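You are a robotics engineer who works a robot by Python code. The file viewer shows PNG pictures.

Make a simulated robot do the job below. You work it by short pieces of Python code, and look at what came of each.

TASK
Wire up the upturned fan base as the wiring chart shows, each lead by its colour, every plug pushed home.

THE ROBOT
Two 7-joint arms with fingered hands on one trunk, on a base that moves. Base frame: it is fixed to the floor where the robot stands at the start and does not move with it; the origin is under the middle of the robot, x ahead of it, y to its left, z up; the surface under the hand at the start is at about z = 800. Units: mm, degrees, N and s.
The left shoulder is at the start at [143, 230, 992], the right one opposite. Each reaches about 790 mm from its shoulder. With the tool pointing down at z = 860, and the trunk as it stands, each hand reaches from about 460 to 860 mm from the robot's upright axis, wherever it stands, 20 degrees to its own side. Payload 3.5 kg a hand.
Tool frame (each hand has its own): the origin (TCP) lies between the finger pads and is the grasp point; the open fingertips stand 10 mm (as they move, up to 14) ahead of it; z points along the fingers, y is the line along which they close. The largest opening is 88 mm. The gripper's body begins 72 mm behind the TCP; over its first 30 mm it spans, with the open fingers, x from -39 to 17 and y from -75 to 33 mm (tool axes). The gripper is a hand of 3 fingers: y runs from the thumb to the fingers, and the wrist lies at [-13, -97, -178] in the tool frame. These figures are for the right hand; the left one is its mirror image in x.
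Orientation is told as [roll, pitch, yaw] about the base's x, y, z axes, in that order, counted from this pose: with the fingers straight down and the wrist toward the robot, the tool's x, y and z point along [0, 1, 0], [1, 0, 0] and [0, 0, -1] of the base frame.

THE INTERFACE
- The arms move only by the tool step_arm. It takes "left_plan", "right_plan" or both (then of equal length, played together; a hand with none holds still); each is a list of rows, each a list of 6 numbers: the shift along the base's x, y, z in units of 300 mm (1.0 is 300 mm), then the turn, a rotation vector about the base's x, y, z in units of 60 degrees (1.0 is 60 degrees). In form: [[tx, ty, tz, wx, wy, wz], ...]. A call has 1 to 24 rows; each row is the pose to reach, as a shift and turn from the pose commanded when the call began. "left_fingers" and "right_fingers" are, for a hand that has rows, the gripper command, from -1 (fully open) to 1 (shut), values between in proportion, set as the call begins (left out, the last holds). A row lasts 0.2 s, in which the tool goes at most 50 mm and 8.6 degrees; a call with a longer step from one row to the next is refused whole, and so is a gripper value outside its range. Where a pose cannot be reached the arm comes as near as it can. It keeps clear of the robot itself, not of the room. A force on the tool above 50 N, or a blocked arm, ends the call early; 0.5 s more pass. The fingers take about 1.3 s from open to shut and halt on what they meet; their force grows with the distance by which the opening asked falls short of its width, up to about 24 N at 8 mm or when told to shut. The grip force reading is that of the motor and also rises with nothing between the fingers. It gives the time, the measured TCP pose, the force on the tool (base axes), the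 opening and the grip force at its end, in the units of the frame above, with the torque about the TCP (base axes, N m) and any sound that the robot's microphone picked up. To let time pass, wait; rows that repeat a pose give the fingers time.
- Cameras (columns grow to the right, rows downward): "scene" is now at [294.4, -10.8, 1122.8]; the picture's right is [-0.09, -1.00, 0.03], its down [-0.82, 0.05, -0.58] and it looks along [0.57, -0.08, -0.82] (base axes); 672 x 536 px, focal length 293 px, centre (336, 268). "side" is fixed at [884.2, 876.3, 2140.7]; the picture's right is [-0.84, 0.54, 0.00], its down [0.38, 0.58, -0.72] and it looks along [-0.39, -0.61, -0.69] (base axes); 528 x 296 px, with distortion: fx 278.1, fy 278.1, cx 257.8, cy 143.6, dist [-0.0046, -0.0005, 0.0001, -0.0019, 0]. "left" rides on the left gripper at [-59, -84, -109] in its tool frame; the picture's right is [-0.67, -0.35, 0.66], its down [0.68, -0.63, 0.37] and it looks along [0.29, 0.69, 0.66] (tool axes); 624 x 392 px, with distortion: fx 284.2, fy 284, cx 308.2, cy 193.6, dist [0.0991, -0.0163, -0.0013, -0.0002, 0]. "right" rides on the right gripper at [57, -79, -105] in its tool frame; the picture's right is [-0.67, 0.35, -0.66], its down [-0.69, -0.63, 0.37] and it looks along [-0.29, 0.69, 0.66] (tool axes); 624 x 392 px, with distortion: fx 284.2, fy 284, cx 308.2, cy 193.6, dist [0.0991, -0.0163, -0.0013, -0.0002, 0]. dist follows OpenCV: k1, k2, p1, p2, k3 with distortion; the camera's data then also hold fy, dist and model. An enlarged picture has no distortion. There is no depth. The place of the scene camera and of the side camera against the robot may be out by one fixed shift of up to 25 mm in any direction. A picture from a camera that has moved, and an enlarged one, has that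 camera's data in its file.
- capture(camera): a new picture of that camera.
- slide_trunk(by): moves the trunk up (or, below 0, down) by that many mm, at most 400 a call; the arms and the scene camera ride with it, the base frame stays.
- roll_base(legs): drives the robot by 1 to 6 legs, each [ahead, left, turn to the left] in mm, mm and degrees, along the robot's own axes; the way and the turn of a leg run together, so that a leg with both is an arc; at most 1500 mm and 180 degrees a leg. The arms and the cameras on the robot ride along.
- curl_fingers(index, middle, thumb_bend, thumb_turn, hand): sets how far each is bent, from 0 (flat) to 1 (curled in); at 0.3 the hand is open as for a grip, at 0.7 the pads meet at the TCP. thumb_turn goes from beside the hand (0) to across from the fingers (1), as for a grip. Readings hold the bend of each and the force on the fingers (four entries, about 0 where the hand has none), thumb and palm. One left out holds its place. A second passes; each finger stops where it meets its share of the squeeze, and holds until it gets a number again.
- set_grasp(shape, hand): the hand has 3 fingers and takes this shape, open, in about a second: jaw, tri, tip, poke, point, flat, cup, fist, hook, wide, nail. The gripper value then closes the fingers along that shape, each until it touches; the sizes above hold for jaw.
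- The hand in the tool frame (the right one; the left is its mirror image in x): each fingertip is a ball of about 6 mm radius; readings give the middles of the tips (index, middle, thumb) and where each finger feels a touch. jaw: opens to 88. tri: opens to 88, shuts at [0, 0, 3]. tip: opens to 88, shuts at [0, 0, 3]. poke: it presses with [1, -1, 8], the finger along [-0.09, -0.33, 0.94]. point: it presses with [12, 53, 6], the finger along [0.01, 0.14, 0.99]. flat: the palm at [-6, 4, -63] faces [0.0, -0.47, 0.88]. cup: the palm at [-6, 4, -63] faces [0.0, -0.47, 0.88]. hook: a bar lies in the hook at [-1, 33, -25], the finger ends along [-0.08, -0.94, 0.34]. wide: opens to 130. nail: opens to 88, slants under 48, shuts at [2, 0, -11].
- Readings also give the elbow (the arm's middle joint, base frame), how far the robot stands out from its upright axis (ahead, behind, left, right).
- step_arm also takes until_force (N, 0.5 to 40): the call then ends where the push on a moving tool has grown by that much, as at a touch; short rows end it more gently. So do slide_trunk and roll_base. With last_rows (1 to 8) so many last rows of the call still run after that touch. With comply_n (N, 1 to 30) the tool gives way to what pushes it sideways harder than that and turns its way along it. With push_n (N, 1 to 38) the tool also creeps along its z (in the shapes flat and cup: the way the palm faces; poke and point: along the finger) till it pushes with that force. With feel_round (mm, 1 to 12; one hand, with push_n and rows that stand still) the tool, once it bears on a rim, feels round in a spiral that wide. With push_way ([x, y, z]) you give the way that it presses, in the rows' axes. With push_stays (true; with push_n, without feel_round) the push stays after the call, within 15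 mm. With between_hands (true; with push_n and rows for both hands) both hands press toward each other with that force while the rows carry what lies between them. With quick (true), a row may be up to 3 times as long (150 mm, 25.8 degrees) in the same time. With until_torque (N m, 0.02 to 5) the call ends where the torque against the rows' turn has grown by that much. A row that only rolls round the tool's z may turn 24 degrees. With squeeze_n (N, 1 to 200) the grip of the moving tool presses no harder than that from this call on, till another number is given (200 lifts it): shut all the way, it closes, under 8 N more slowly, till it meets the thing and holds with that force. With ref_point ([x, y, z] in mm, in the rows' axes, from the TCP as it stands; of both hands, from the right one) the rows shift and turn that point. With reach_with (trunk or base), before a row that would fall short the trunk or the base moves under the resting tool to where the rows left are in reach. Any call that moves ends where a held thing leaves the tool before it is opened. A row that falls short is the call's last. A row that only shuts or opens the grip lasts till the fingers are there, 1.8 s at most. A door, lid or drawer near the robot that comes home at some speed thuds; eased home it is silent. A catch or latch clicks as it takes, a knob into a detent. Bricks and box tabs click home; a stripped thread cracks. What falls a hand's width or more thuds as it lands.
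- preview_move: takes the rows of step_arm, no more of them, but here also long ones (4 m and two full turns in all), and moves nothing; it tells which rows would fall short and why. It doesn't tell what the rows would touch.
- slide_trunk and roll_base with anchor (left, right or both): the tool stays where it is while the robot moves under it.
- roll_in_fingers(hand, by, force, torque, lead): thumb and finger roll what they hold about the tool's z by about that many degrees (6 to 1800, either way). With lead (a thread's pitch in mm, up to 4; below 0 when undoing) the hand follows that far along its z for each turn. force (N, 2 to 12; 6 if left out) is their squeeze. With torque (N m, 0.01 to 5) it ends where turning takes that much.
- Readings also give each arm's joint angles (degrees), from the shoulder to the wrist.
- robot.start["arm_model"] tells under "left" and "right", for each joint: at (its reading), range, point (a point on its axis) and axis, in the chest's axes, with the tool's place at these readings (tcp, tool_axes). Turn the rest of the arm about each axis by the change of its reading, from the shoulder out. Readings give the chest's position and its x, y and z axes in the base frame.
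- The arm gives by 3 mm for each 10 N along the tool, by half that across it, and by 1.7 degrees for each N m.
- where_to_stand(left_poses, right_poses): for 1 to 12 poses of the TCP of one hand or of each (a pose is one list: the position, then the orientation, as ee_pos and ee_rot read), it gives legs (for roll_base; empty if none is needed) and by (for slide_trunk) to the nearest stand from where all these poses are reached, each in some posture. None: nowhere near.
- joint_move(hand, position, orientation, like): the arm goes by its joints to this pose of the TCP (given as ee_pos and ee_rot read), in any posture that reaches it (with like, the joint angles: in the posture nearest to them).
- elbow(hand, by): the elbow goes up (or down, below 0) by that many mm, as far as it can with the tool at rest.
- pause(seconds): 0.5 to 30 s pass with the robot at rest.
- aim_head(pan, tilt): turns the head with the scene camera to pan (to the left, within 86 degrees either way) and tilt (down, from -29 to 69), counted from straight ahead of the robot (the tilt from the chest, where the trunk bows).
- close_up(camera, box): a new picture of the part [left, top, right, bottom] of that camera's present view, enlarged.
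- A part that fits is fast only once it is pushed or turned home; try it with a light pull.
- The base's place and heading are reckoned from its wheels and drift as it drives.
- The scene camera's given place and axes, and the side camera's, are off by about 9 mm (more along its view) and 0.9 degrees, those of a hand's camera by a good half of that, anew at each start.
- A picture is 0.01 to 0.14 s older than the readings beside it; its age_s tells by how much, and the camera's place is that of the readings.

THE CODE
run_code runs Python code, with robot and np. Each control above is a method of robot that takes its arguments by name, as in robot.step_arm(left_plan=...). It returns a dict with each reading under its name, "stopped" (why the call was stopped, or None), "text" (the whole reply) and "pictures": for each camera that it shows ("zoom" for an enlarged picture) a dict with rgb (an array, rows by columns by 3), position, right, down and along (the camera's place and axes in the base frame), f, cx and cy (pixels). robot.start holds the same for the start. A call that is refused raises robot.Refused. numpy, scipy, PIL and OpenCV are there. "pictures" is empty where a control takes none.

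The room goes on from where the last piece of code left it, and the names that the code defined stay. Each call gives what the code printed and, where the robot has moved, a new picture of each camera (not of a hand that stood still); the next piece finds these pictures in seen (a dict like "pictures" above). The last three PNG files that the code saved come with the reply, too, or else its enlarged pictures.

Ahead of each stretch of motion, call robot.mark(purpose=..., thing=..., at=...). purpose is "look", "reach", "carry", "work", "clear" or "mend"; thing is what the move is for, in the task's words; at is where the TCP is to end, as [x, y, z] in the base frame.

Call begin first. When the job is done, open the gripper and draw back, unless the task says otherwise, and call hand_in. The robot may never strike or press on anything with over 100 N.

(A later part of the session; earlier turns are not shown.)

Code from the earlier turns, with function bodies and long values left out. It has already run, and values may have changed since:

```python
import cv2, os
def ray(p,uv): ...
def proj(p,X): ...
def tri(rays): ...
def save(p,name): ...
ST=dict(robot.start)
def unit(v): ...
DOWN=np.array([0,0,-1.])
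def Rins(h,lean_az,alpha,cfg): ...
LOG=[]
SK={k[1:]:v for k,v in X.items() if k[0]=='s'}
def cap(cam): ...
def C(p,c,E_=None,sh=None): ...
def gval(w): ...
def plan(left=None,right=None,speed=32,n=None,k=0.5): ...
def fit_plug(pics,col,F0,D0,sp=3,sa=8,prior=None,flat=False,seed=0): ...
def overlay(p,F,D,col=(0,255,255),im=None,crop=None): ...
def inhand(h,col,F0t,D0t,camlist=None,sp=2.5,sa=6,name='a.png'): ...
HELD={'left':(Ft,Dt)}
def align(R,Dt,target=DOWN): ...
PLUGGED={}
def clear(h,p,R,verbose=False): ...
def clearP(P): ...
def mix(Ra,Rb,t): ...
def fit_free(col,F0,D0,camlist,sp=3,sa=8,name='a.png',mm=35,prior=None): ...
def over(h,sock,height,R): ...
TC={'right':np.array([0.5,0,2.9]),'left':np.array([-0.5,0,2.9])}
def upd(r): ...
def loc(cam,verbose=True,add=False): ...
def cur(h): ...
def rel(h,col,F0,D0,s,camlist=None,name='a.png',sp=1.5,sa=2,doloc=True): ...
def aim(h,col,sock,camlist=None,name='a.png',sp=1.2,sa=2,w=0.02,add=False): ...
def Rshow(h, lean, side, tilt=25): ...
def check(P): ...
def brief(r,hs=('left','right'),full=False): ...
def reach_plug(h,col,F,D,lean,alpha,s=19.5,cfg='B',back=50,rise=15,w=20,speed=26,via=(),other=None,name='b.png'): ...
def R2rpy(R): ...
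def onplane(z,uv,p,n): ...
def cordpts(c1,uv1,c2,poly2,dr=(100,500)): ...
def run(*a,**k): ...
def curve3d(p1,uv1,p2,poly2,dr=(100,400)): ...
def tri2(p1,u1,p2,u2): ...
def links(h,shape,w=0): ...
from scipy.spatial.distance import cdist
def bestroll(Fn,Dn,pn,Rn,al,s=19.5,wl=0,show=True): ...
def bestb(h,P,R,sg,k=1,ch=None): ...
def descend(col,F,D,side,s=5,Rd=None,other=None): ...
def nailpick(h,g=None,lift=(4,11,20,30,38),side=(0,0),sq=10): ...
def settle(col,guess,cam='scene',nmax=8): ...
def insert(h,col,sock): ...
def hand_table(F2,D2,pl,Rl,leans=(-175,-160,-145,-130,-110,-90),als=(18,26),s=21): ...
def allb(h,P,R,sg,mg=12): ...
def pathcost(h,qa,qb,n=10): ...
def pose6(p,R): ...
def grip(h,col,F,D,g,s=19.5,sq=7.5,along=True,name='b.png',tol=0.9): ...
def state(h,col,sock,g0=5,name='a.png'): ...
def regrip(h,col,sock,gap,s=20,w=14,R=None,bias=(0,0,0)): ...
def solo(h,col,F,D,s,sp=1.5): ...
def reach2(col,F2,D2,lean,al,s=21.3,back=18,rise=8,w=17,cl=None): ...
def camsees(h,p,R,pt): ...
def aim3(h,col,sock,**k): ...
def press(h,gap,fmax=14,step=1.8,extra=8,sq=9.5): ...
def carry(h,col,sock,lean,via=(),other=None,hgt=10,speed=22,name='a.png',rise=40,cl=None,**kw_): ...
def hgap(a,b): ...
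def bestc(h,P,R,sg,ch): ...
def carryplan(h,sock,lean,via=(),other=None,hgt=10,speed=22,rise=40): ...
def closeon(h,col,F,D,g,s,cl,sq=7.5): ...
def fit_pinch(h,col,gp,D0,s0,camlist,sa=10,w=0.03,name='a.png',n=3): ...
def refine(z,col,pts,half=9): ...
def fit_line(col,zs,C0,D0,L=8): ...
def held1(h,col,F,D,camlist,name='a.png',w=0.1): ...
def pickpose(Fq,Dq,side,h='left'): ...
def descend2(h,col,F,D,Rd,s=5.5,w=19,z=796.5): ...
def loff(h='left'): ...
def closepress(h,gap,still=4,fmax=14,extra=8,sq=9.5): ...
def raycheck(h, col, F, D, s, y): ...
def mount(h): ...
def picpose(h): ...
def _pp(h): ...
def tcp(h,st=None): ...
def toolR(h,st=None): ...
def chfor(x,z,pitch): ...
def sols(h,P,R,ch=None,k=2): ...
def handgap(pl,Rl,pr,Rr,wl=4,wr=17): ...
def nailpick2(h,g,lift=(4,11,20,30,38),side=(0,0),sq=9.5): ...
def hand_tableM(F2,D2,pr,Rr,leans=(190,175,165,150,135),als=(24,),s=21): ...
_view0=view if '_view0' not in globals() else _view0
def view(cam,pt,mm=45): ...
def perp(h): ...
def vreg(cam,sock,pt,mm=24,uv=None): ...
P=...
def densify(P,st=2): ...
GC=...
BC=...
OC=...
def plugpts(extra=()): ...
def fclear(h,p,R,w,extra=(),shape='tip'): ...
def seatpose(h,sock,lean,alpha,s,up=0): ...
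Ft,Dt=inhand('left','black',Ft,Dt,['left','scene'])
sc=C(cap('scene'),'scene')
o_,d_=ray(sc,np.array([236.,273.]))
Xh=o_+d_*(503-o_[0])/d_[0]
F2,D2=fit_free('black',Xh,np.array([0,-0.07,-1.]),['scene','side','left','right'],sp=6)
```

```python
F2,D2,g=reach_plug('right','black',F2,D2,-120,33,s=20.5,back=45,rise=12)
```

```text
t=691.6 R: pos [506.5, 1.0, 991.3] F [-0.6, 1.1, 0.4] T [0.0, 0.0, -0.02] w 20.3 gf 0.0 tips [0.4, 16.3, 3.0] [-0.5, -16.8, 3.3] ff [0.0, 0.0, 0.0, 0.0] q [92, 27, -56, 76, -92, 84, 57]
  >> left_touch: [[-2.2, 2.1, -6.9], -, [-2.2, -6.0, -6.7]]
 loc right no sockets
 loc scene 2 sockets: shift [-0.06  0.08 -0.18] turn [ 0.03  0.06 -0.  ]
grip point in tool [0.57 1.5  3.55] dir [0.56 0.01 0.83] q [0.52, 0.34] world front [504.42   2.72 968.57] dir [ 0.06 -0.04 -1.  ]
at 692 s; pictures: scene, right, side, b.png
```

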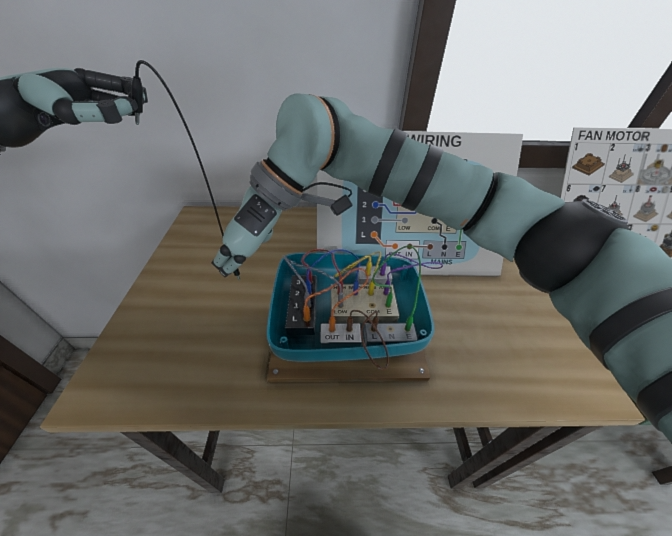

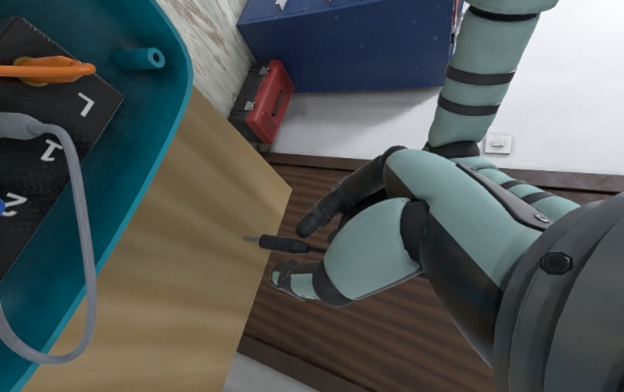

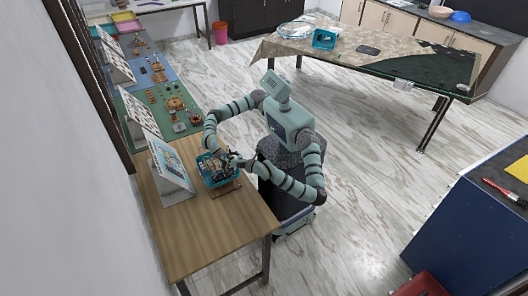

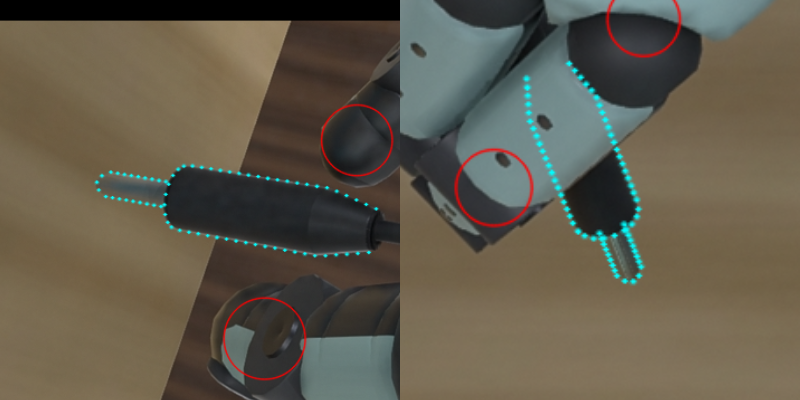

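```python
print(TC)
F3,D3,g3=rel('right','black',F2,D2,20.5,camlist=['right','scene','side'],name='a.png')
F4,D4,g4=rel('right','black',F2,D2,20.5,camlist=['right','side'],name='b.png')
```

```text
{'right': array([ 0.2, -0.8,  2.9]), 'left': array([-0.5, -0.8,  2.7])}
 loc right no sockets
grip point in tool [0.58 1.49 3.67] dir [0.56 0.01 0.83] q [0.52, 0.35, 0.36] world front [504.47   2.78 968.46] dir [ 0.06 -0.04 -1.  ]
 loc right no sockets
grip point in tool [0.22 2.08 4.52] dir [ 0.57 -0.    0.82] q [0.52, 0.39] world front [504.41   3.39 967.93] dir [ 0.06 -0.06 -1.  ]
at 692 s; pictures: a.png, b.png
```

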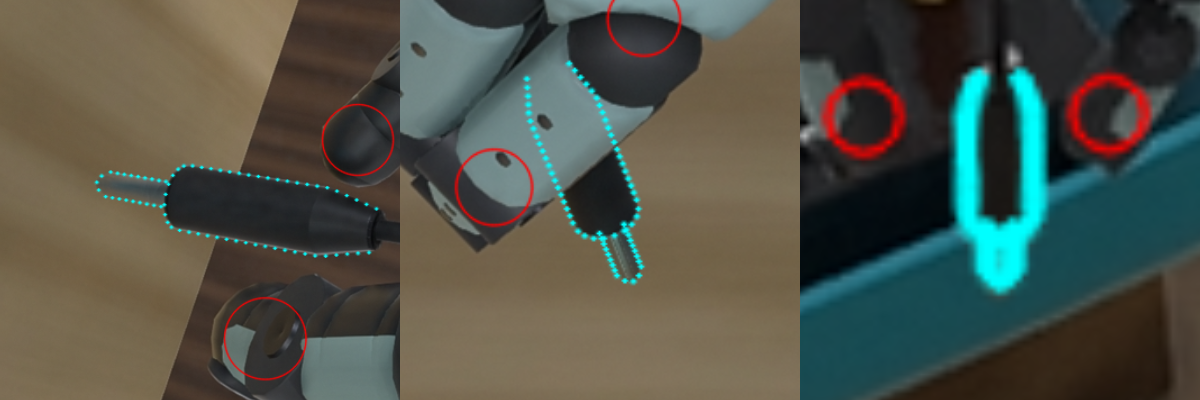

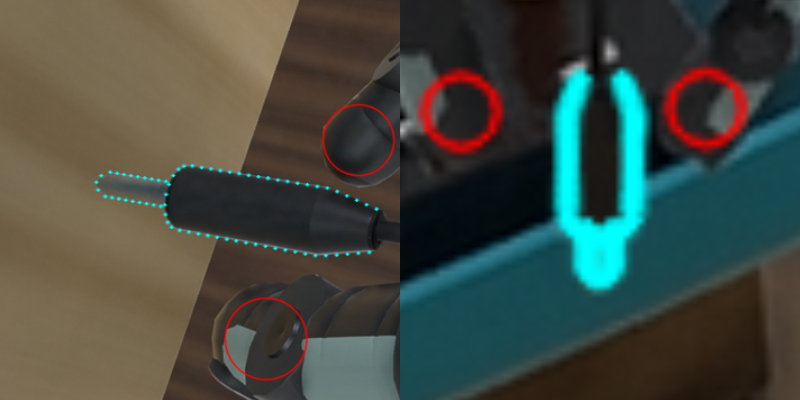

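```python
F2,D2,g=grip('right','black',F3,D3,g3,s=20.5)
print(loff('right'),perp('right'),ST['right_touch'],ST['left_touch'])
```

```text
t=693.1 R: pos [506.9, 1.3, 991.2] F [0.1, 0.4, 0.3] T [-0.02, 0.02, 0.02] w 5.6 gf 7.9 tips [0.9, 9.2, 3.3] [-0.2, -6.6, 2.5] ff [7.0, 0.0, 6.8, 0.0] q [92, 27, -56, 76, -92, 84, 57]
  >> left_touch: [[-1.8, 1.7, -7.3], -, [-2.3, -6.2, -7.0]] | right_mean force: [0.25, 0.19, -0.17] | right_touch: [[1.5, 5.5, 2.9], -, [1.2, -3.3, 2.9]]
 loc right no sockets
 loc scene 2 sockets: shift [-0.09  0.09 -0.18] turn [ 0.03  0.07 -0.  ]
note: picture pose right [502.83   1.6  991.55] [506.9, 1.3, 991.2]
grip point in tool [2.85 0.75 2.58] dir [0.58 0.02 0.82] q [0.43, 0.24] world front [502.94  -0.   967.32] dir [ 0.05 -0.05 -1.  ]
axis at z=2.9: [3.07 0.75 2.9 ] s = 20.1
[ 1.  -0.2  0. ] 0.8167125536068014 [[1.5, 5.5, 2.9], None, [1.2, -3.3, 2.9]] [[-1.8, 1.7, -7.3], None, [-2.3, -6.2, -7.0]]
at 693 s; pictures: scene, right, side, b.png
```

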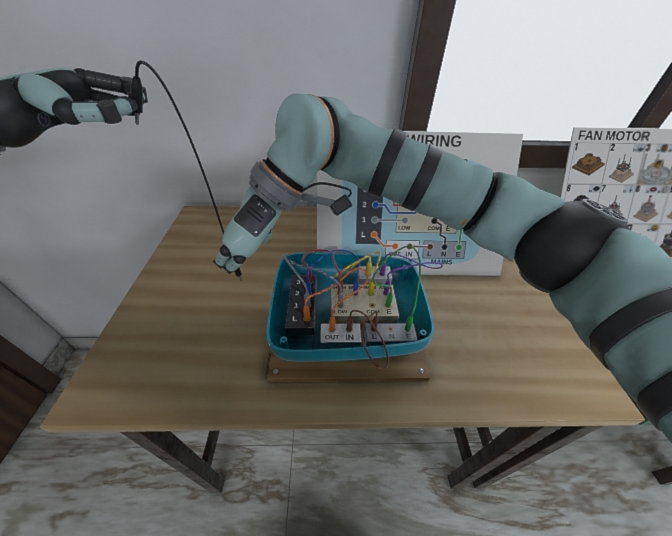

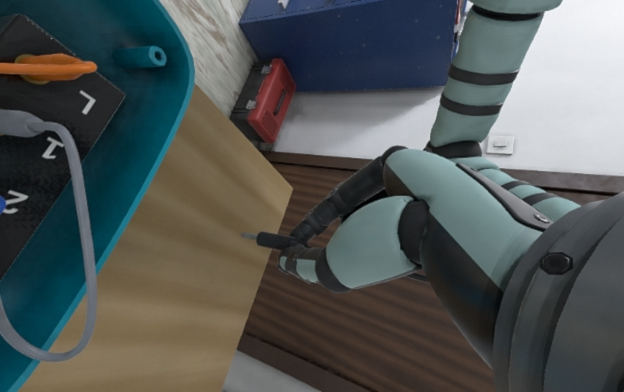

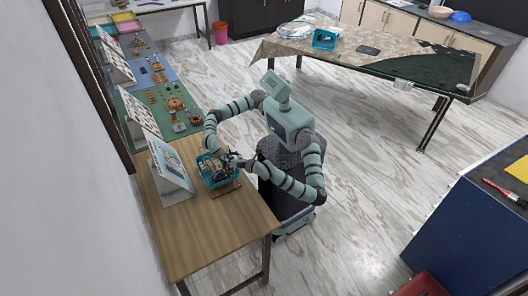

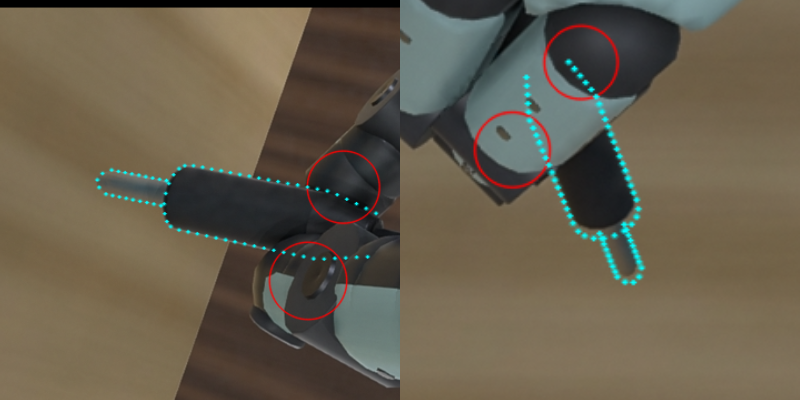

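```python
print(cur('right')[0],ST['right_ee_pos'])
F3,D3,g3=rel('right','black',F2,D2,20.5,camlist=['right','scene','side'],name='a.png',sa=5)
F4,D4,g4=rel('right','black',F2,D2,20.5,camlist=['right','side'],name='b.png',sa=5)
save(_view0('right',F2-D2*15,16),'c.png')
```

```text
[502.83   1.6  991.55] [506.9, 1.3, 991.2]
 loc right no sockets
grip point in tool [2.42 0.35 3.07] dir [0.59 0.04 0.8 ] q [0.41, 0.24, 0.19] world front [503.12   0.09 967.18] dir [ 0.02 -0.06 -1.  ]
 loc right no sockets
grip point in tool [ 3.69 -1.13  1.29] dir [0.55 0.07 0.83] q [0.4, 0.23] world front [503.19  -1.19 968.03] dir [ 0.01 -0.   -1.  ]
at 693 s; pictures: a.png, b.png, c.png
```

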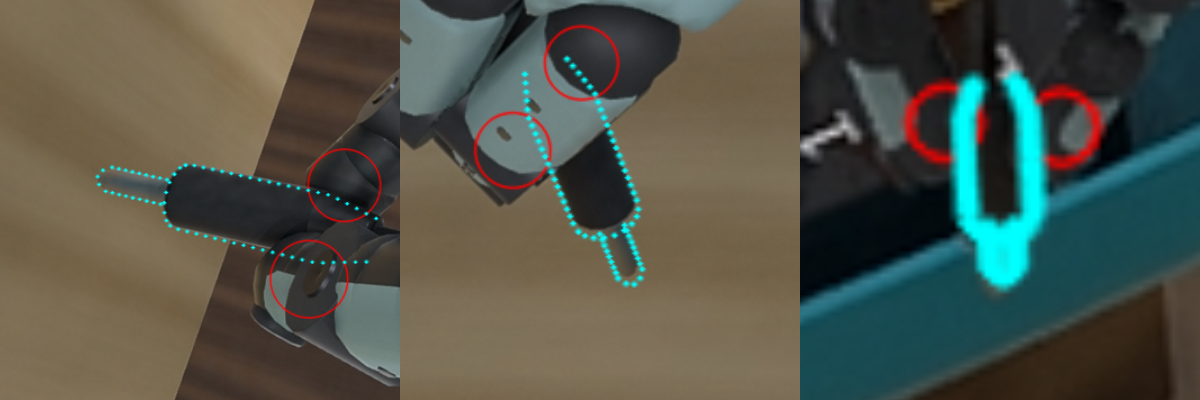

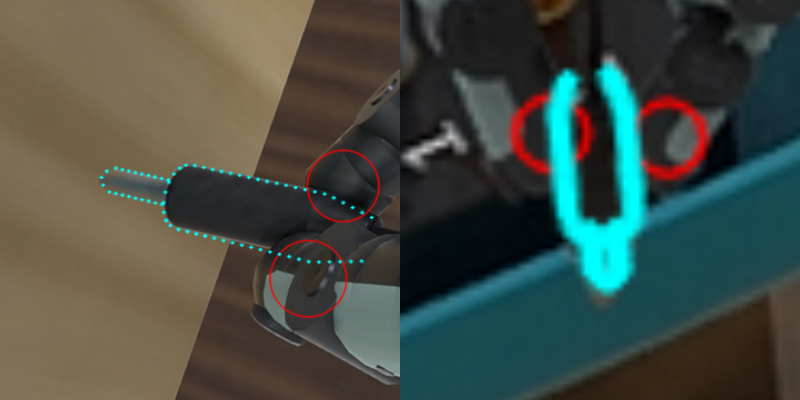

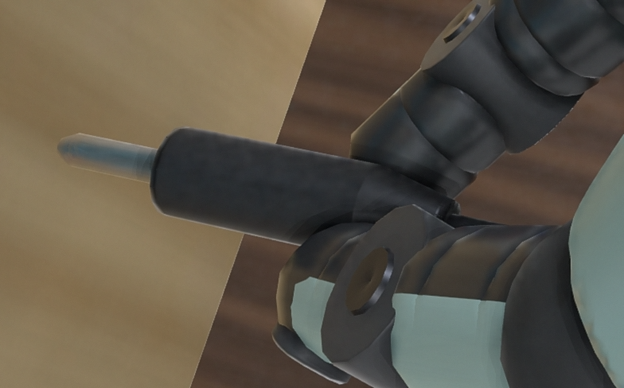

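```python
F5,D5,ax=raycheck('right','black',F3,D3,20.5,1.2)
p,R=cur('right'); print(R.T@D5, D5)
out=[]
for r in LOG:
    t=r.get('right_touch')
    if r.get('right_shape')=='tip' and t and t[0] is not None and t[2] is not None and r['right_grip_force']>3 and r['time_s']>350:
        tp=np.array(r['right_fingertips'])[[0,2]].mean(0); of=np.array([t[0],t[2]]).mean(0)-tp
        out.append('%.0f:%.1f,%.1f(%.0f)'%(r['time_s'],of[0],of[2],r['right_grip_force']))
print(' '.join(out))
```

```text
axis [0.72 1.21 2.7 ] s 22.8 [0.42]
[0.59 0.04 0.8 ] [ 0.02 -0.06 -1.  ]
373:-0.1,-0.4(7) 375:-0.4,0.0(7) 378:-0.6,-0.2(7) 379:0.0,-0.1(8) 383:-1.1,0.8(10) 384:0.4,0.7(11) 392:0.2,-0.4(8) 394:-0.5,0.8(8) 397:0.5,1.1(7) 399:0.5,0.4(7) 401:-0.6,-0.0(9) 426:0.7,0.2(8) 428:-0.2,0.5(8) 432:0.5,0.5(7) 435:-0.5,0.0(7) 437:-0.5,0.2(7) 438:0.2,0.3(7) 443:0.3,-1.0(4) 446:1.0,-0.8(7) 450:0.0,-0.2(10) 457:-0.8,0.8(4) 489:1.2,-0.9(3) 493:-0.3,0.1(8) 495:0.3,0.8(8) 498:0.4,-0.1(8) 501:-0.1,0.4(8) 503:0.6,0.1(9) 531:-0.2,0.8(8) 537:-1.4,0.7(4) 541:-1.3,0.6(3) 546:-1.3,1.0(4) 548:-0.8,1.0(3) 555:-1.2,0.3(3) 558:-1.0,1.3(5) 561:0.4,-0.2(9) 563:-0.3,0.1(9) 571:0.9,0.4(8) 574:1.0,0.5(8) 579:0.9,-0.2(8) 582:0.5,-0.2(8) 583:-0.3,-0.2(10) 693:1.0,0.0(8)
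at 693 s; pictures: a.png
```

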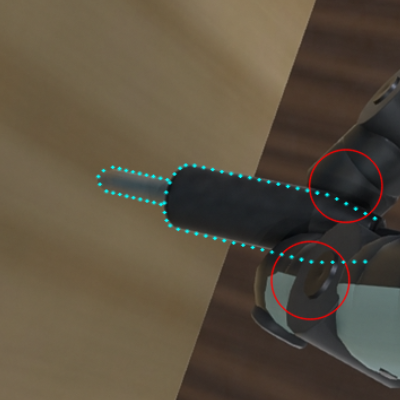

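```python
p,R=cur('right'); Fm=(F3+F5)/2; HELD['right']=(R.T@(Fm-p),R.T@unit(D3+D2)); print(HELD)
ZA=_view0('scene',np.array([520,-100,950.]),70); ZC=C(cap('right'),'right'); save(cv2.resize(ZA['rgb'],None,fx=1.5,fy=1.5),'a.png'); save(cv2.resize(ZC['rgb'][:,:312],None,fx=2.5,fy=2.5),'b.png')
```

```text
{'left': (array([ 3.42, -2.05, -7.93]), array([ 0.95,  0.04, -0.3 ])), 'right': (array([14.4 ,  1.62, 20.27]), array([0.59, 0.03, 0.81]))}
at 693 s; pictures: a.png, b.png
```

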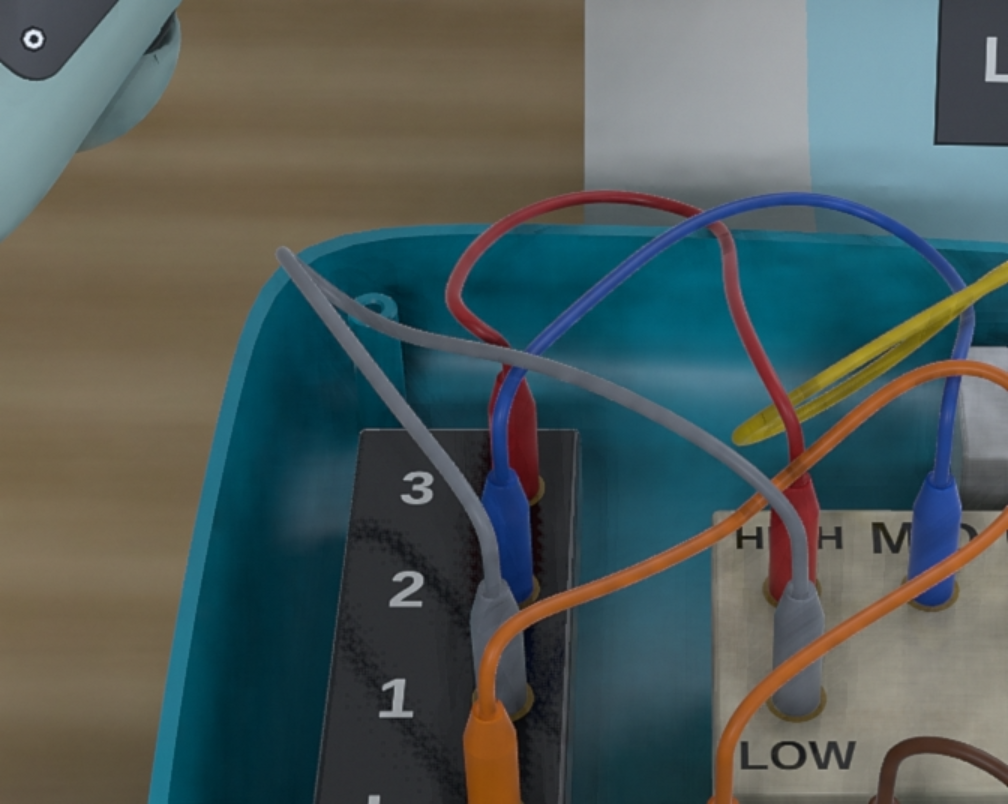

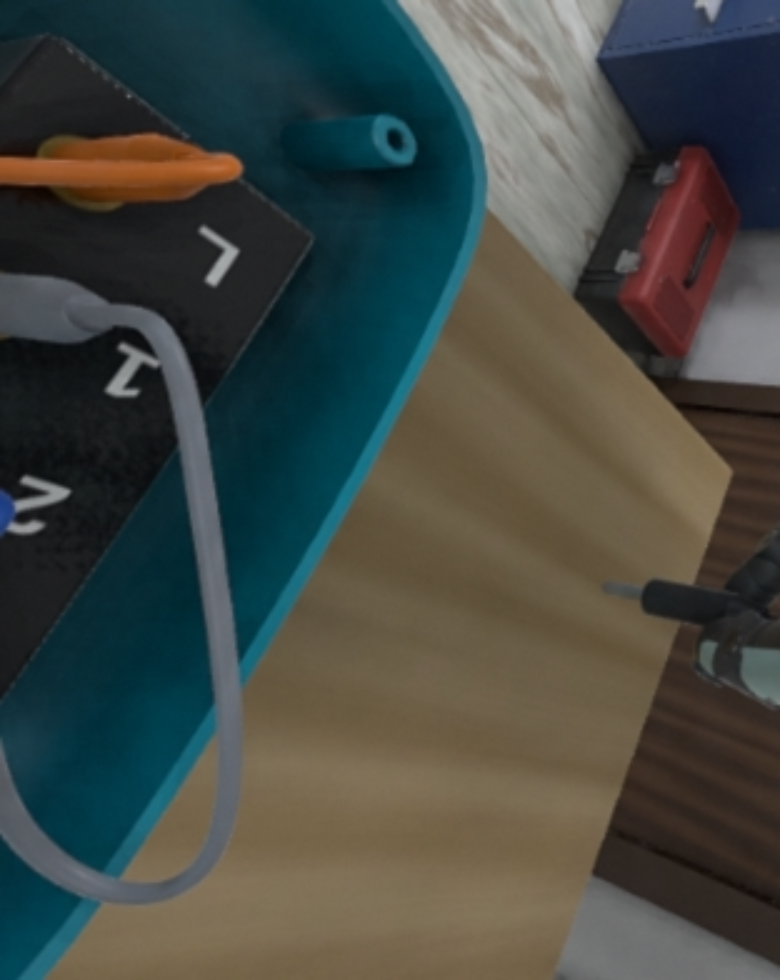

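```python
yA=np.array([(490,560),(470,505),(410,420),(340,330),(285,255),(340,300),(400,333)])/1.5
yC=np.array([(80,312),(150,320),(180,380),(205,520),(228,700),(222,830),(180,885),(130,893),(60,868),(10,800)])/2.5
Y1=curve3d(ZA,yA,ZC,yC,dr=(380,540)); print(Y1.round(1))
Ft,Dt=HELD['right']; al=np.degrees(np.arctan2(Dt[0],Dt[2])); RiC=align(Rins('right',-133,al,'B'),Dt); Rr0=cur('right')[1]
def tipat(x,y,z,R): return np.array([x,y,z],float)-R@(Ft+14*Dt)
RLw=Rshow('left',78,1,-20); Rl0=cur('left')[1]
WR=[(tipat(488,-25,985,Rr0),Rr0),(tipat(466,-140,992,mix(Rr0,RiC,0.6)),mix(Rr0,RiC,0.6)),(tipat(463,-205,975,RiC),RiC),(tipat(465,-205,935,RiC),RiC)]
WL=[(np.array([505,0,1165.]),mix(Rl0,RLw,0.2)),(np.array([503,-70,1110.]),mix(Rl0,RLw,0.6)),(np.array([500,-112,1050.]),RLw)]
P=plan(left=WL,right=WR,speed=22,k=0.8)
def audit(P,ex=()):
    for a,b in zip(P['left'],P['right']):
        tl=a[0]+a[1]@(HELD['left'][0]-30*HELD['left'][1]); tr=b[0]+b[1]@(HELD['right'][0]-30*HELD['right'][1])
        print(np.round(a[0]),np.round(b[0]),'gap %.0f span %.0f'%(hgap(a,b),np.linalg.norm(tl-tr)),fclear('right',*b,6,ex))
    print(clearP(P),check(P))
audit(P)
A,ra=links('left','nail',3); Pw=WL[-1][0]+A@RLw.T; print('left lowest',(Pw[:,2]-ra).min(),(cdist(Pw,Y1[:,:3])-ra[:,None]).min())
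```

```text
[[492.2 -97.2 939.7   0.3]
 [497.  -94.3 948.6   0.3]
 [514.6 -84.2 951.7   0.5]
 [563.2 -68.6 928.    0.2]
 [563.9 -60.1 947.2   1. ]
 [564.  -69.2 935.2   0.2]
 [525.6 -83.1 962.2   0.4]]
[ 506.   34. 1188.] [500.  -3. 997.] gap 105 span 213 (97.9, '2', [89.6, 112.8, 92.8])
[ 506.   25. 1182.] [ 495.  -11. 1008.] gap 99 span 197 (99.7, '1', [92.5, 117.3, 99.9])
[ 505.   13. 1173.] [ 489.  -23. 1020.] gap 92 span 177 (101.5, '1', [96.8, 123.8, 109.6])
[ 505.   -3. 1163.] [ 483.  -45. 1025.] gap 89 span 164 (93.6, '1', [92.4, 124.6, 112.4])
[ 504.  -19. 1150.] [ 479.  -71. 1027.] gap 89 span 154 (85.2, 'SL', [82.0, 117.4, 98.3])
[ 504.  -36. 1137.] [ 474.  -98. 1028.] gap 92 span 145 (81.6, 'SL', [72.9, 100.4, 82.9])
[ 503.  -54. 1123.] [ 469. -126. 1030.] gap 96 span 139 (85.7, 'OUT', [72.3, 84.7, 71.2])
[ 503.  -70. 1107.] [ 466. -154. 1027.] gap 100 span 137 (82.6, 'OUT', [65.3, 71.3, 63.9])
[ 502.  -83. 1091.] [ 465. -179. 1021.] gap 105 span 139 (76.6, 'IN', [51.2, 63.1, 60.6])
[ 501.  -93. 1076.] [ 464. -201. 1013.] gap 112 span 144 (68.7, 'L', [41.1, 58.3, 59.6])
[ 501. -102. 1064.] [ 464. -206.  995.] gap 110 span 145 (51.7, 'L', [28.5, 43.4, 46.9])
[ 500. -109. 1055.] [ 465. -206.  982.] gap 106 span 143 (38.9, 'L', [20.3, 31.2, 36.2])
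[ 500. -112. 1050.] [ 465. -206.  974.] gap 104 span 143 (32.2, 'L', [16.3, 24.5, 31.2])
{'left': (61.1, 'rim', 'ring'), 'right': (61.6, 'plugs', 'thumb')} every row is in reach
left lowest 924.9044104178141 47.401157857632725
at 693 s; pictures: scene, side
```

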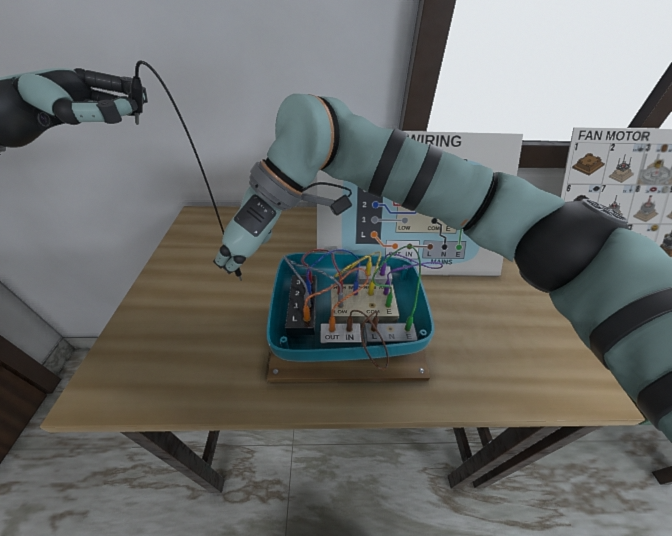

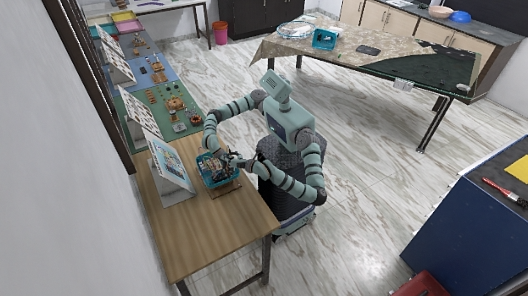

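```python
robot.mark(purpose='carry',thing='black lead to COM',at=[float(v) for v in over('right','COM',-14,RiC)])
r=run(P)
print(loff('right'),perp('right'))
T,D=aim('right','black','COM',sp=1.5,sa=4)
save(_view0('scene',np.array([478,-205,935.]),50),'b.png')
```

```text
t=696.9 L: pos [499.8, -112.6, 1049.4] F [0.1, -0.5, 0.3] T [-0.01, -0.02, -0.01] w 1.4 gf 6.3 tips [-4.7, 4.8, -10.1] [-2.4, -10.8, -10.8] ff [5.3, 0.0, 5.1, 0.0] q [35, 27, -22, 110, 107, -26, 54]
 R: pos [467.8, -206.9, 973.9] F [0.2, 0.0, -1.0] T [0.01, 0.0, -0.01] w 4.6 gf 7.8 tips [0.9, 9.3, 3.4] [0.5, -7.2, 2.5] ff [6.5, 0.0, 6.4, 0.1] q [67, 62, -42, 110, -87, 79, 63]
  >> left_touch: [[-1.6, 3.5, -6.9], -, [-1.0, -6.4, -4.9]] | right_touch: [[1.6, 5.7, 3.8], -, [2.0, -2.7, 4.3]]
[1.1 0.4 1.1] 0.24709393952811495
 loc right no sockets
 loc scene 2 sockets: shift [-0.06  0.07 -0.18] turn [ 0.03  0.06 -0.01]
tip - socket [-21.69  -1.5   34.96] dir [-0.02  0.04 -1.  ] tilt 2.4 q [0.38, 0.31] in hand [14.99  2.5  20.84] [0.58 0.07 0.81]
at 697 s; pictures: scene, right, left, side, a.png, b.png
```

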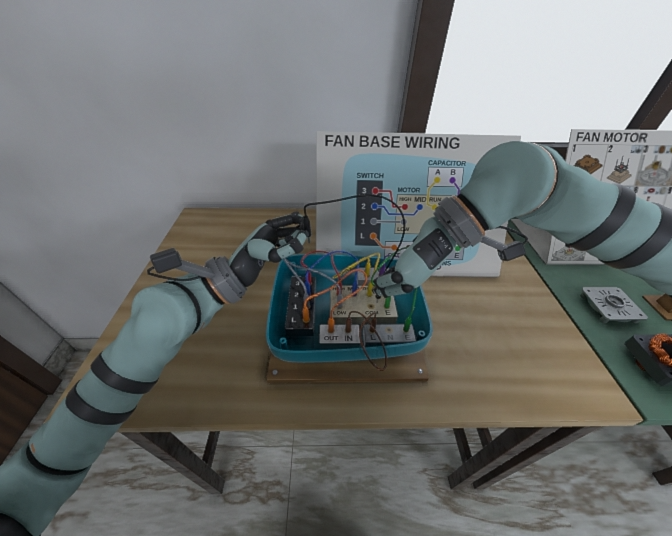

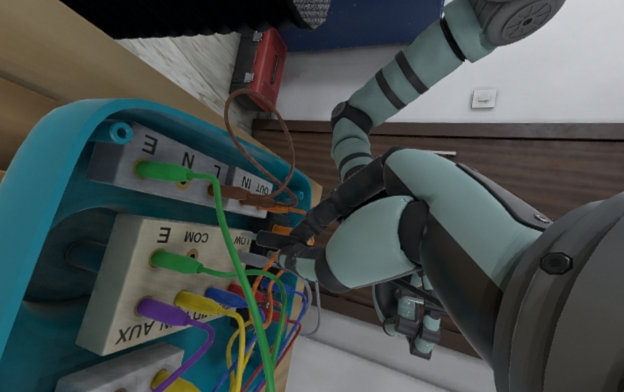

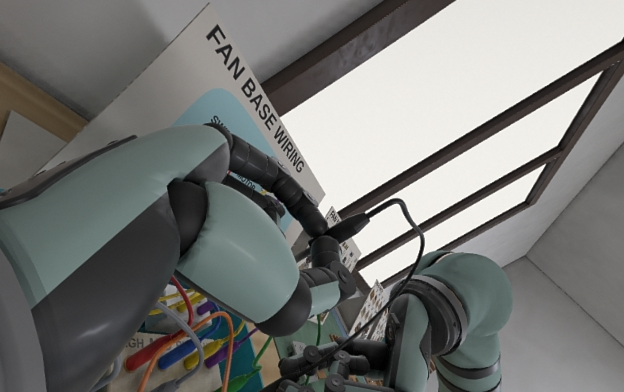

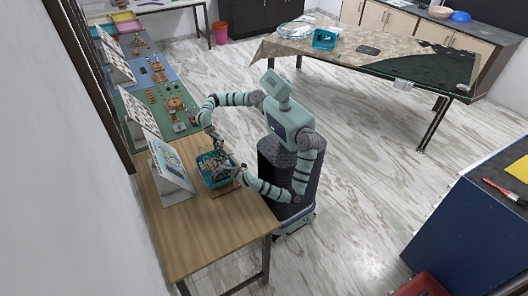

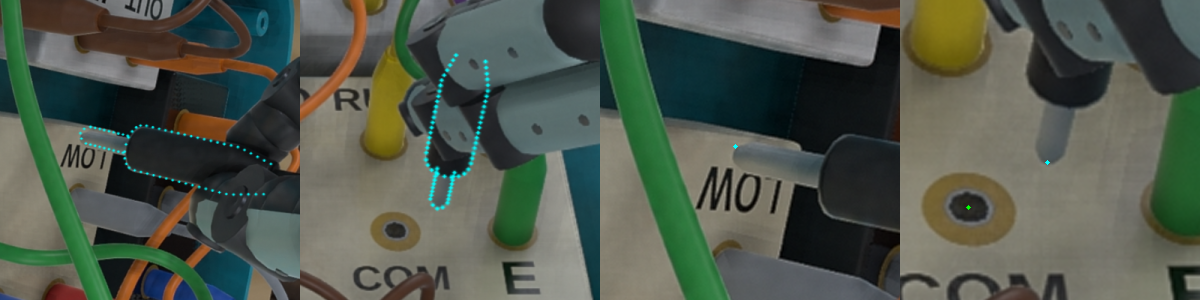

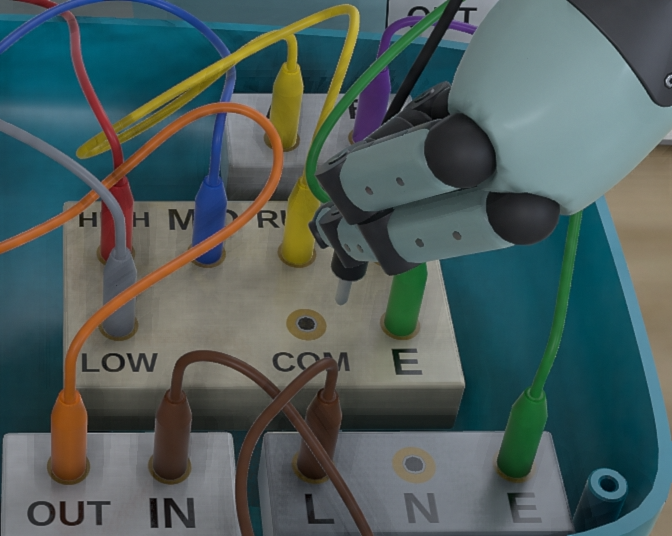

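```python
FtL,DtL=inhand('left','black',*HELD['left'],['left','scene'],name='a.png',sa=10)
print('axis at x=-2.5',FtL+DtL*(-2.5-FtL[0])/DtL[0], ST['left_fingertips'])
pl,Rl=cur('left')
save(_view0('left',pl+Rl@[-3,0,-8],22),'b.png'); save(_view0('scene',pl+Rl@[-3,0,-8],30),'c.png')
```

```text
in hand: front [ 3.82 -1.71 -7.  ] dir [ 0.95  0.03 -0.3 ] alpha 107.3 q [0.34, 0.44] | world tip [ 498.87 -106.98 1029.37] dir [ 0.02 -0.05 -1.  ]
axis at x=-2.5 [-2.5  -1.92 -5.03] [[-4.7, 4.8, -10.1], [6.9, -2.6, -50.1], [-2.4, -10.8, -10.8]]
at 697 s; pictures: a.png, b.png, c.png
```

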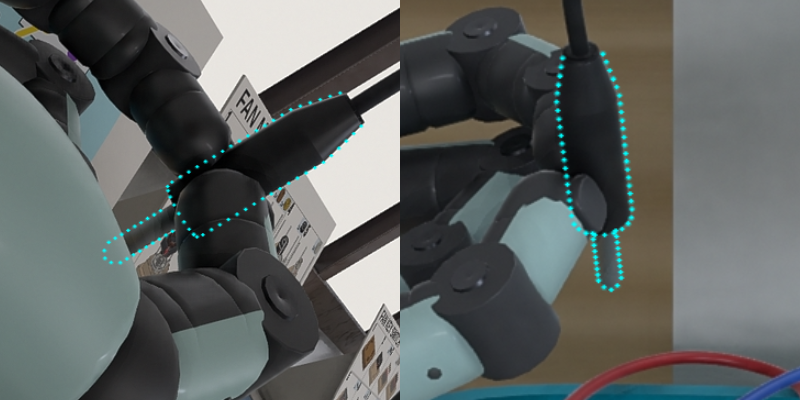

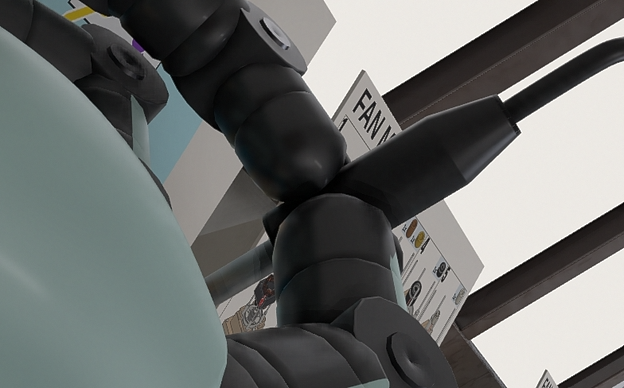

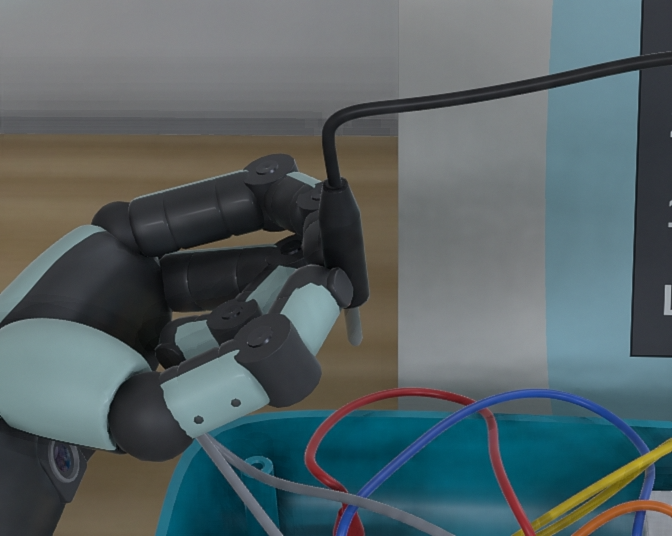

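```python
r=upd(robot.step_arm(left_plan=[[0,0,0,0,0,0]],left_fingers=1,squeeze_n=4.2)); brief(r,['left'])
loc('scene')
Za=view('right',(T+SK['COM'])/2,30); Zb=view('scene',(T+SK['COM'])/2,30)
def marks(z,pts,k=1.6):
    im=cv2.resize(z['rgb'],None,fx=k,fy=k,interpolation=cv2.INTER_CUBIC)
    for P_,c_ in pts:
        u=(proj(z,P_)[0]+0.5)*k-0.5; cv2.circle(im,(int(round(u[0])),int(round(u[1]))),2,c_,-1); print(np.round(u,1))
    return im
save(marks(Za,[(T,(0,255,255)),(SK['COM'],(255,0,0))]),'a.png'); save(marks(Zb,[(T,(0,255,255)),(SK['COM'],(255,0,0))]),'b.png')
```

```text
t=697.5 L: pos [499.8, -112.7, 1049.2] F [0.0, -0.1, -0.2] T [-0.01, 0.02, -0.01] w 1.4 gf 4.2 tips [-4.7, 4.8, -10.1] [-2.4, -10.8, -10.8] ff [4.5, 0.1, 4.2, 0.0] q [35, 27, -22, 110, 107, -26, 54]
  >> left_mean force: [-0.18, -0.21, 0.13] | left_touch: [[-0.8, 2.8, -6.9], -, [-0.8, -4.5, -7.4]] | right_touch: [[1.6, 5.3, 3.0], -, [2.0, -3.3, 3.2]]
 loc scene 2 sockets: shift [-0.08  0.08 -0.19] turn [ 0.03  0.07 -0.01]
[657.  231.6]
[334.2 387.2]
[562.8 415.2]
[508.1 446.7]
at 697 s; pictures: scene, side, a.png, b.png
```

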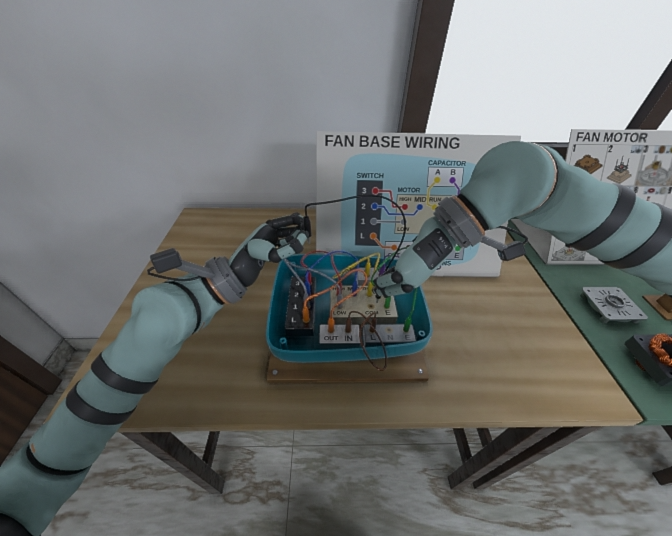

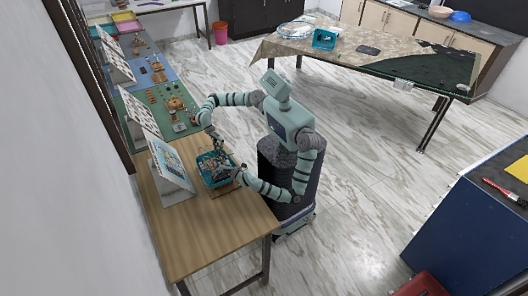

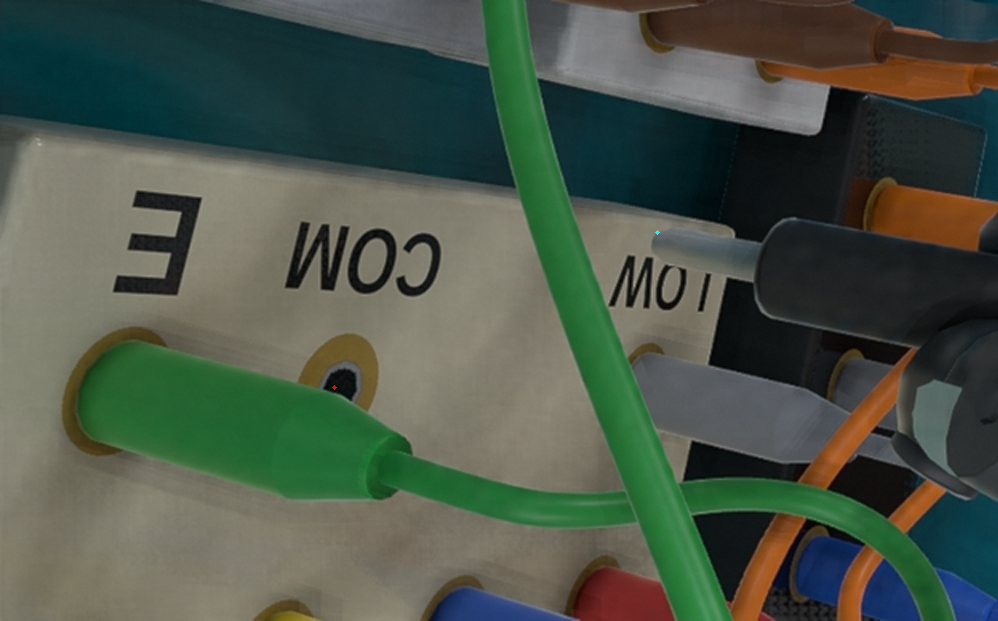

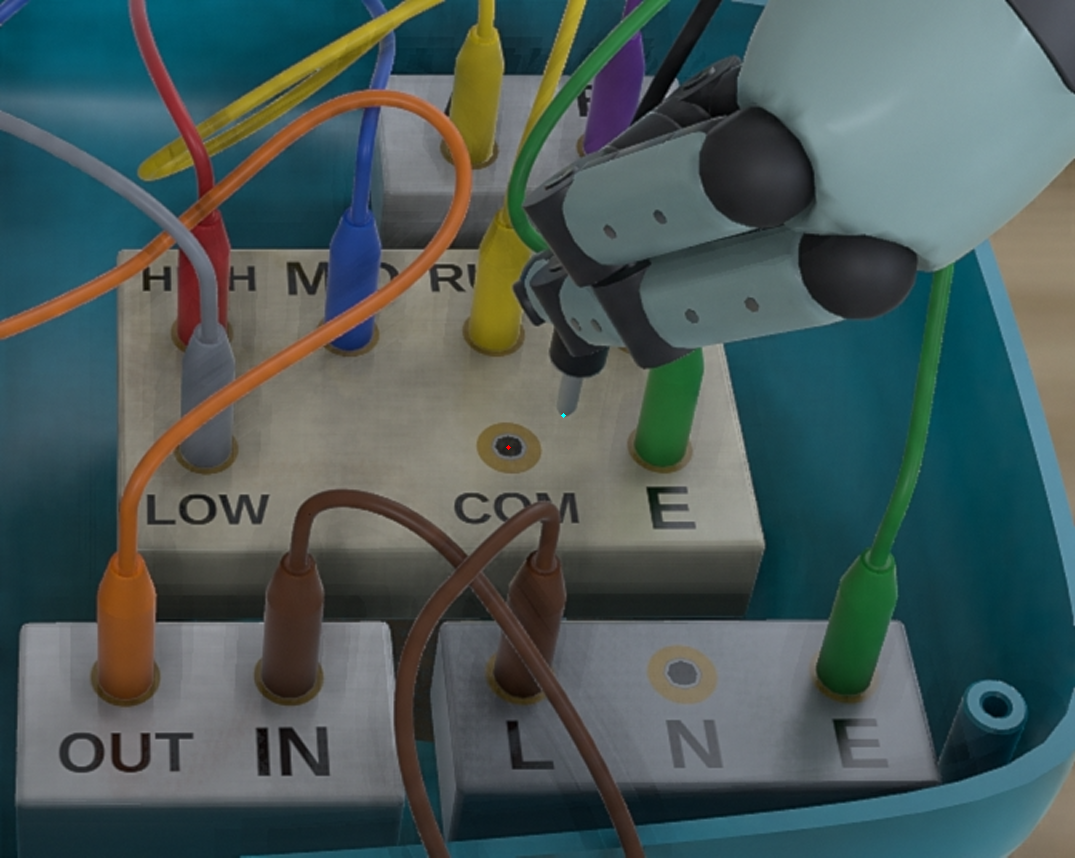

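```python
k=1.6; px=lambda u:(np.array(u,float)+0.5)/k-0.5
o_,d_=ray(Za,px((341,385))); e=SK['COM']-o_; sh=e-d_*(e@d_); print('right cam shift',sh)
Za2=dict(Za); Za2['position']=Za['position']+sh
Tt,res=tri([ray(Za2,px((653,243))),ray(Zb,px((566,413)))]); print(Tt-SK['COM'],res)
IGN=['green','orange','brown']
zs=[view('right',Tt+[0,0,16],26),view('scene',Tt+[0,0,16],26)]; IGN=[]
zs[0]=dict(zs[0]); zs[0]['position']=zs[0]['position']+sh
F,D,q=fit_plug(zs,'black',Tt+[0,0,14],DOWN,1.2,3,prior=lambda F,D:0.3*np.sum((F+14*D-Tt)**2,1)); save(np.hstack([overlay(z,F,D,crop=28) for z in zs]),'a.png')
print(F+14*D-SK['COM'],D,q)
p,R=cur('right'); print('in hand',R.T@(F-p-sh),R.T@D,R.T@(F-p))
```

```text
right cam shift [ 0.28 -0.43 -0.4 ]
[-20.53  -2.2   34.37] [np.float64(0.23326721257218133), np.float64(0.23326721257221306)]
[-20.36  -2.18  34.53] [ 0.04  0.01 -1.  ] [0.37, 0.3]
in hand [14.75  2.52 21.07] [0.56 0.   0.83] [15.1   2.03 21.33]
at 697 s; pictures: a.png
```

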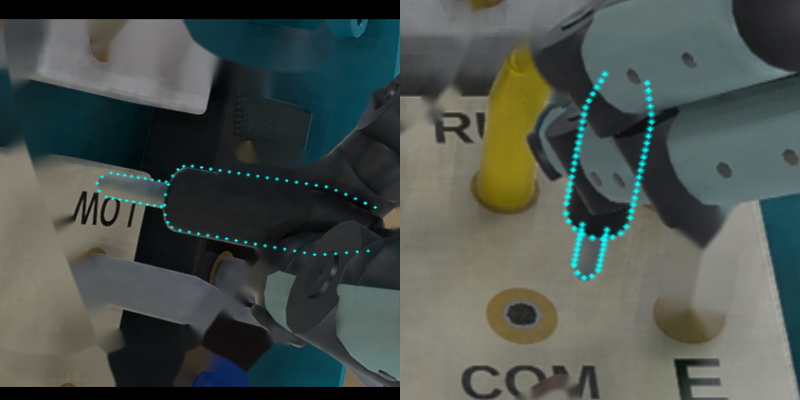

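```python
Dt=unit(np.array([0.57,0.025,0.82])); Tt_=R.T@(F+14*D-p); HELD['right']=(Tt_-14*Dt,Dt)
RiC=align(Rins('right',-133,np.degrees(np.arctan2(Dt[0],Dt[2])),'B'),Dt)
Ph=over('right','COM',7,RiC)
P=plan(right=[(Ph+[-8,-0.7,12],RiC),(Ph,RiC)],speed=9,k=0.8); print(len(P['right']),[fclear('right',*b,6) for b in P['right']])
r=run(P)
print(loff('right'),perp('right'))
T,D=aim('right','black','COM',sp=1.5,sa=4)
Za=view('right',SK['COM']+[0,0,14],24); Zb=view('scene',SK['COM']+[0,0,14],28)
save(marks(Za,[(T,(0,255,255)),(SK['COM'],(255,0,0))]),'b.png'); save(marks(Zb,[(T,(0,255,255)),(SK['COM'],(255,0,0))]),'c.png')
```

```text
4 [(30.8, 'ME', [10.6, 24.0, 26.2]), (23.0, 'ME', [1.9, 21.2, 17.3]), (16.8, 'ME', [-2.0, 18.1, 9.7]), (13.3, 'RUN', [-1.0, 16.3, 6.9])]
t=698.8 R: pos [488.6, -203.1, 946.6] F [0.5, -0.5, -0.3] T [-0.01, 0.03, 0.0] w 4.5 gf 7.5 tips [0.9, 9.3, 3.4] [0.5, -7.2, 2.5] ff [6.5, 0.0, 6.5, 0.0] q [67, 59, -45, 104, -88, 79, 59]
  >> left_touch: [[-1.1, 2.2, -6.7], -, [-0.4, -5.7, -6.9]] | right_touch: [[1.7, 6.7, 3.6], -, [1.5, -2.3, 3.5]]
[0.9 1.2 0.6] 0.3964114904929275
 loc right no sockets
 loc scene 2 sockets: shift [-0.07  0.06 -0.16] turn [ 0.02  0.06 -0.  ]
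tip - socket [-0.98 -1.16  5.12] dir [-0.05 -0.05 -1.  ] tilt 4.2 q [0.26, 0.21] in hand [14.87  1.82 20.61] [0.63 0.03 0.78]
[390.4 283.4]
[343.9 285.6]
[538.2 465.6]
[527.5 480.2]
at 699 s; pictures: scene, right, side, a.png, b.png, c.png
```

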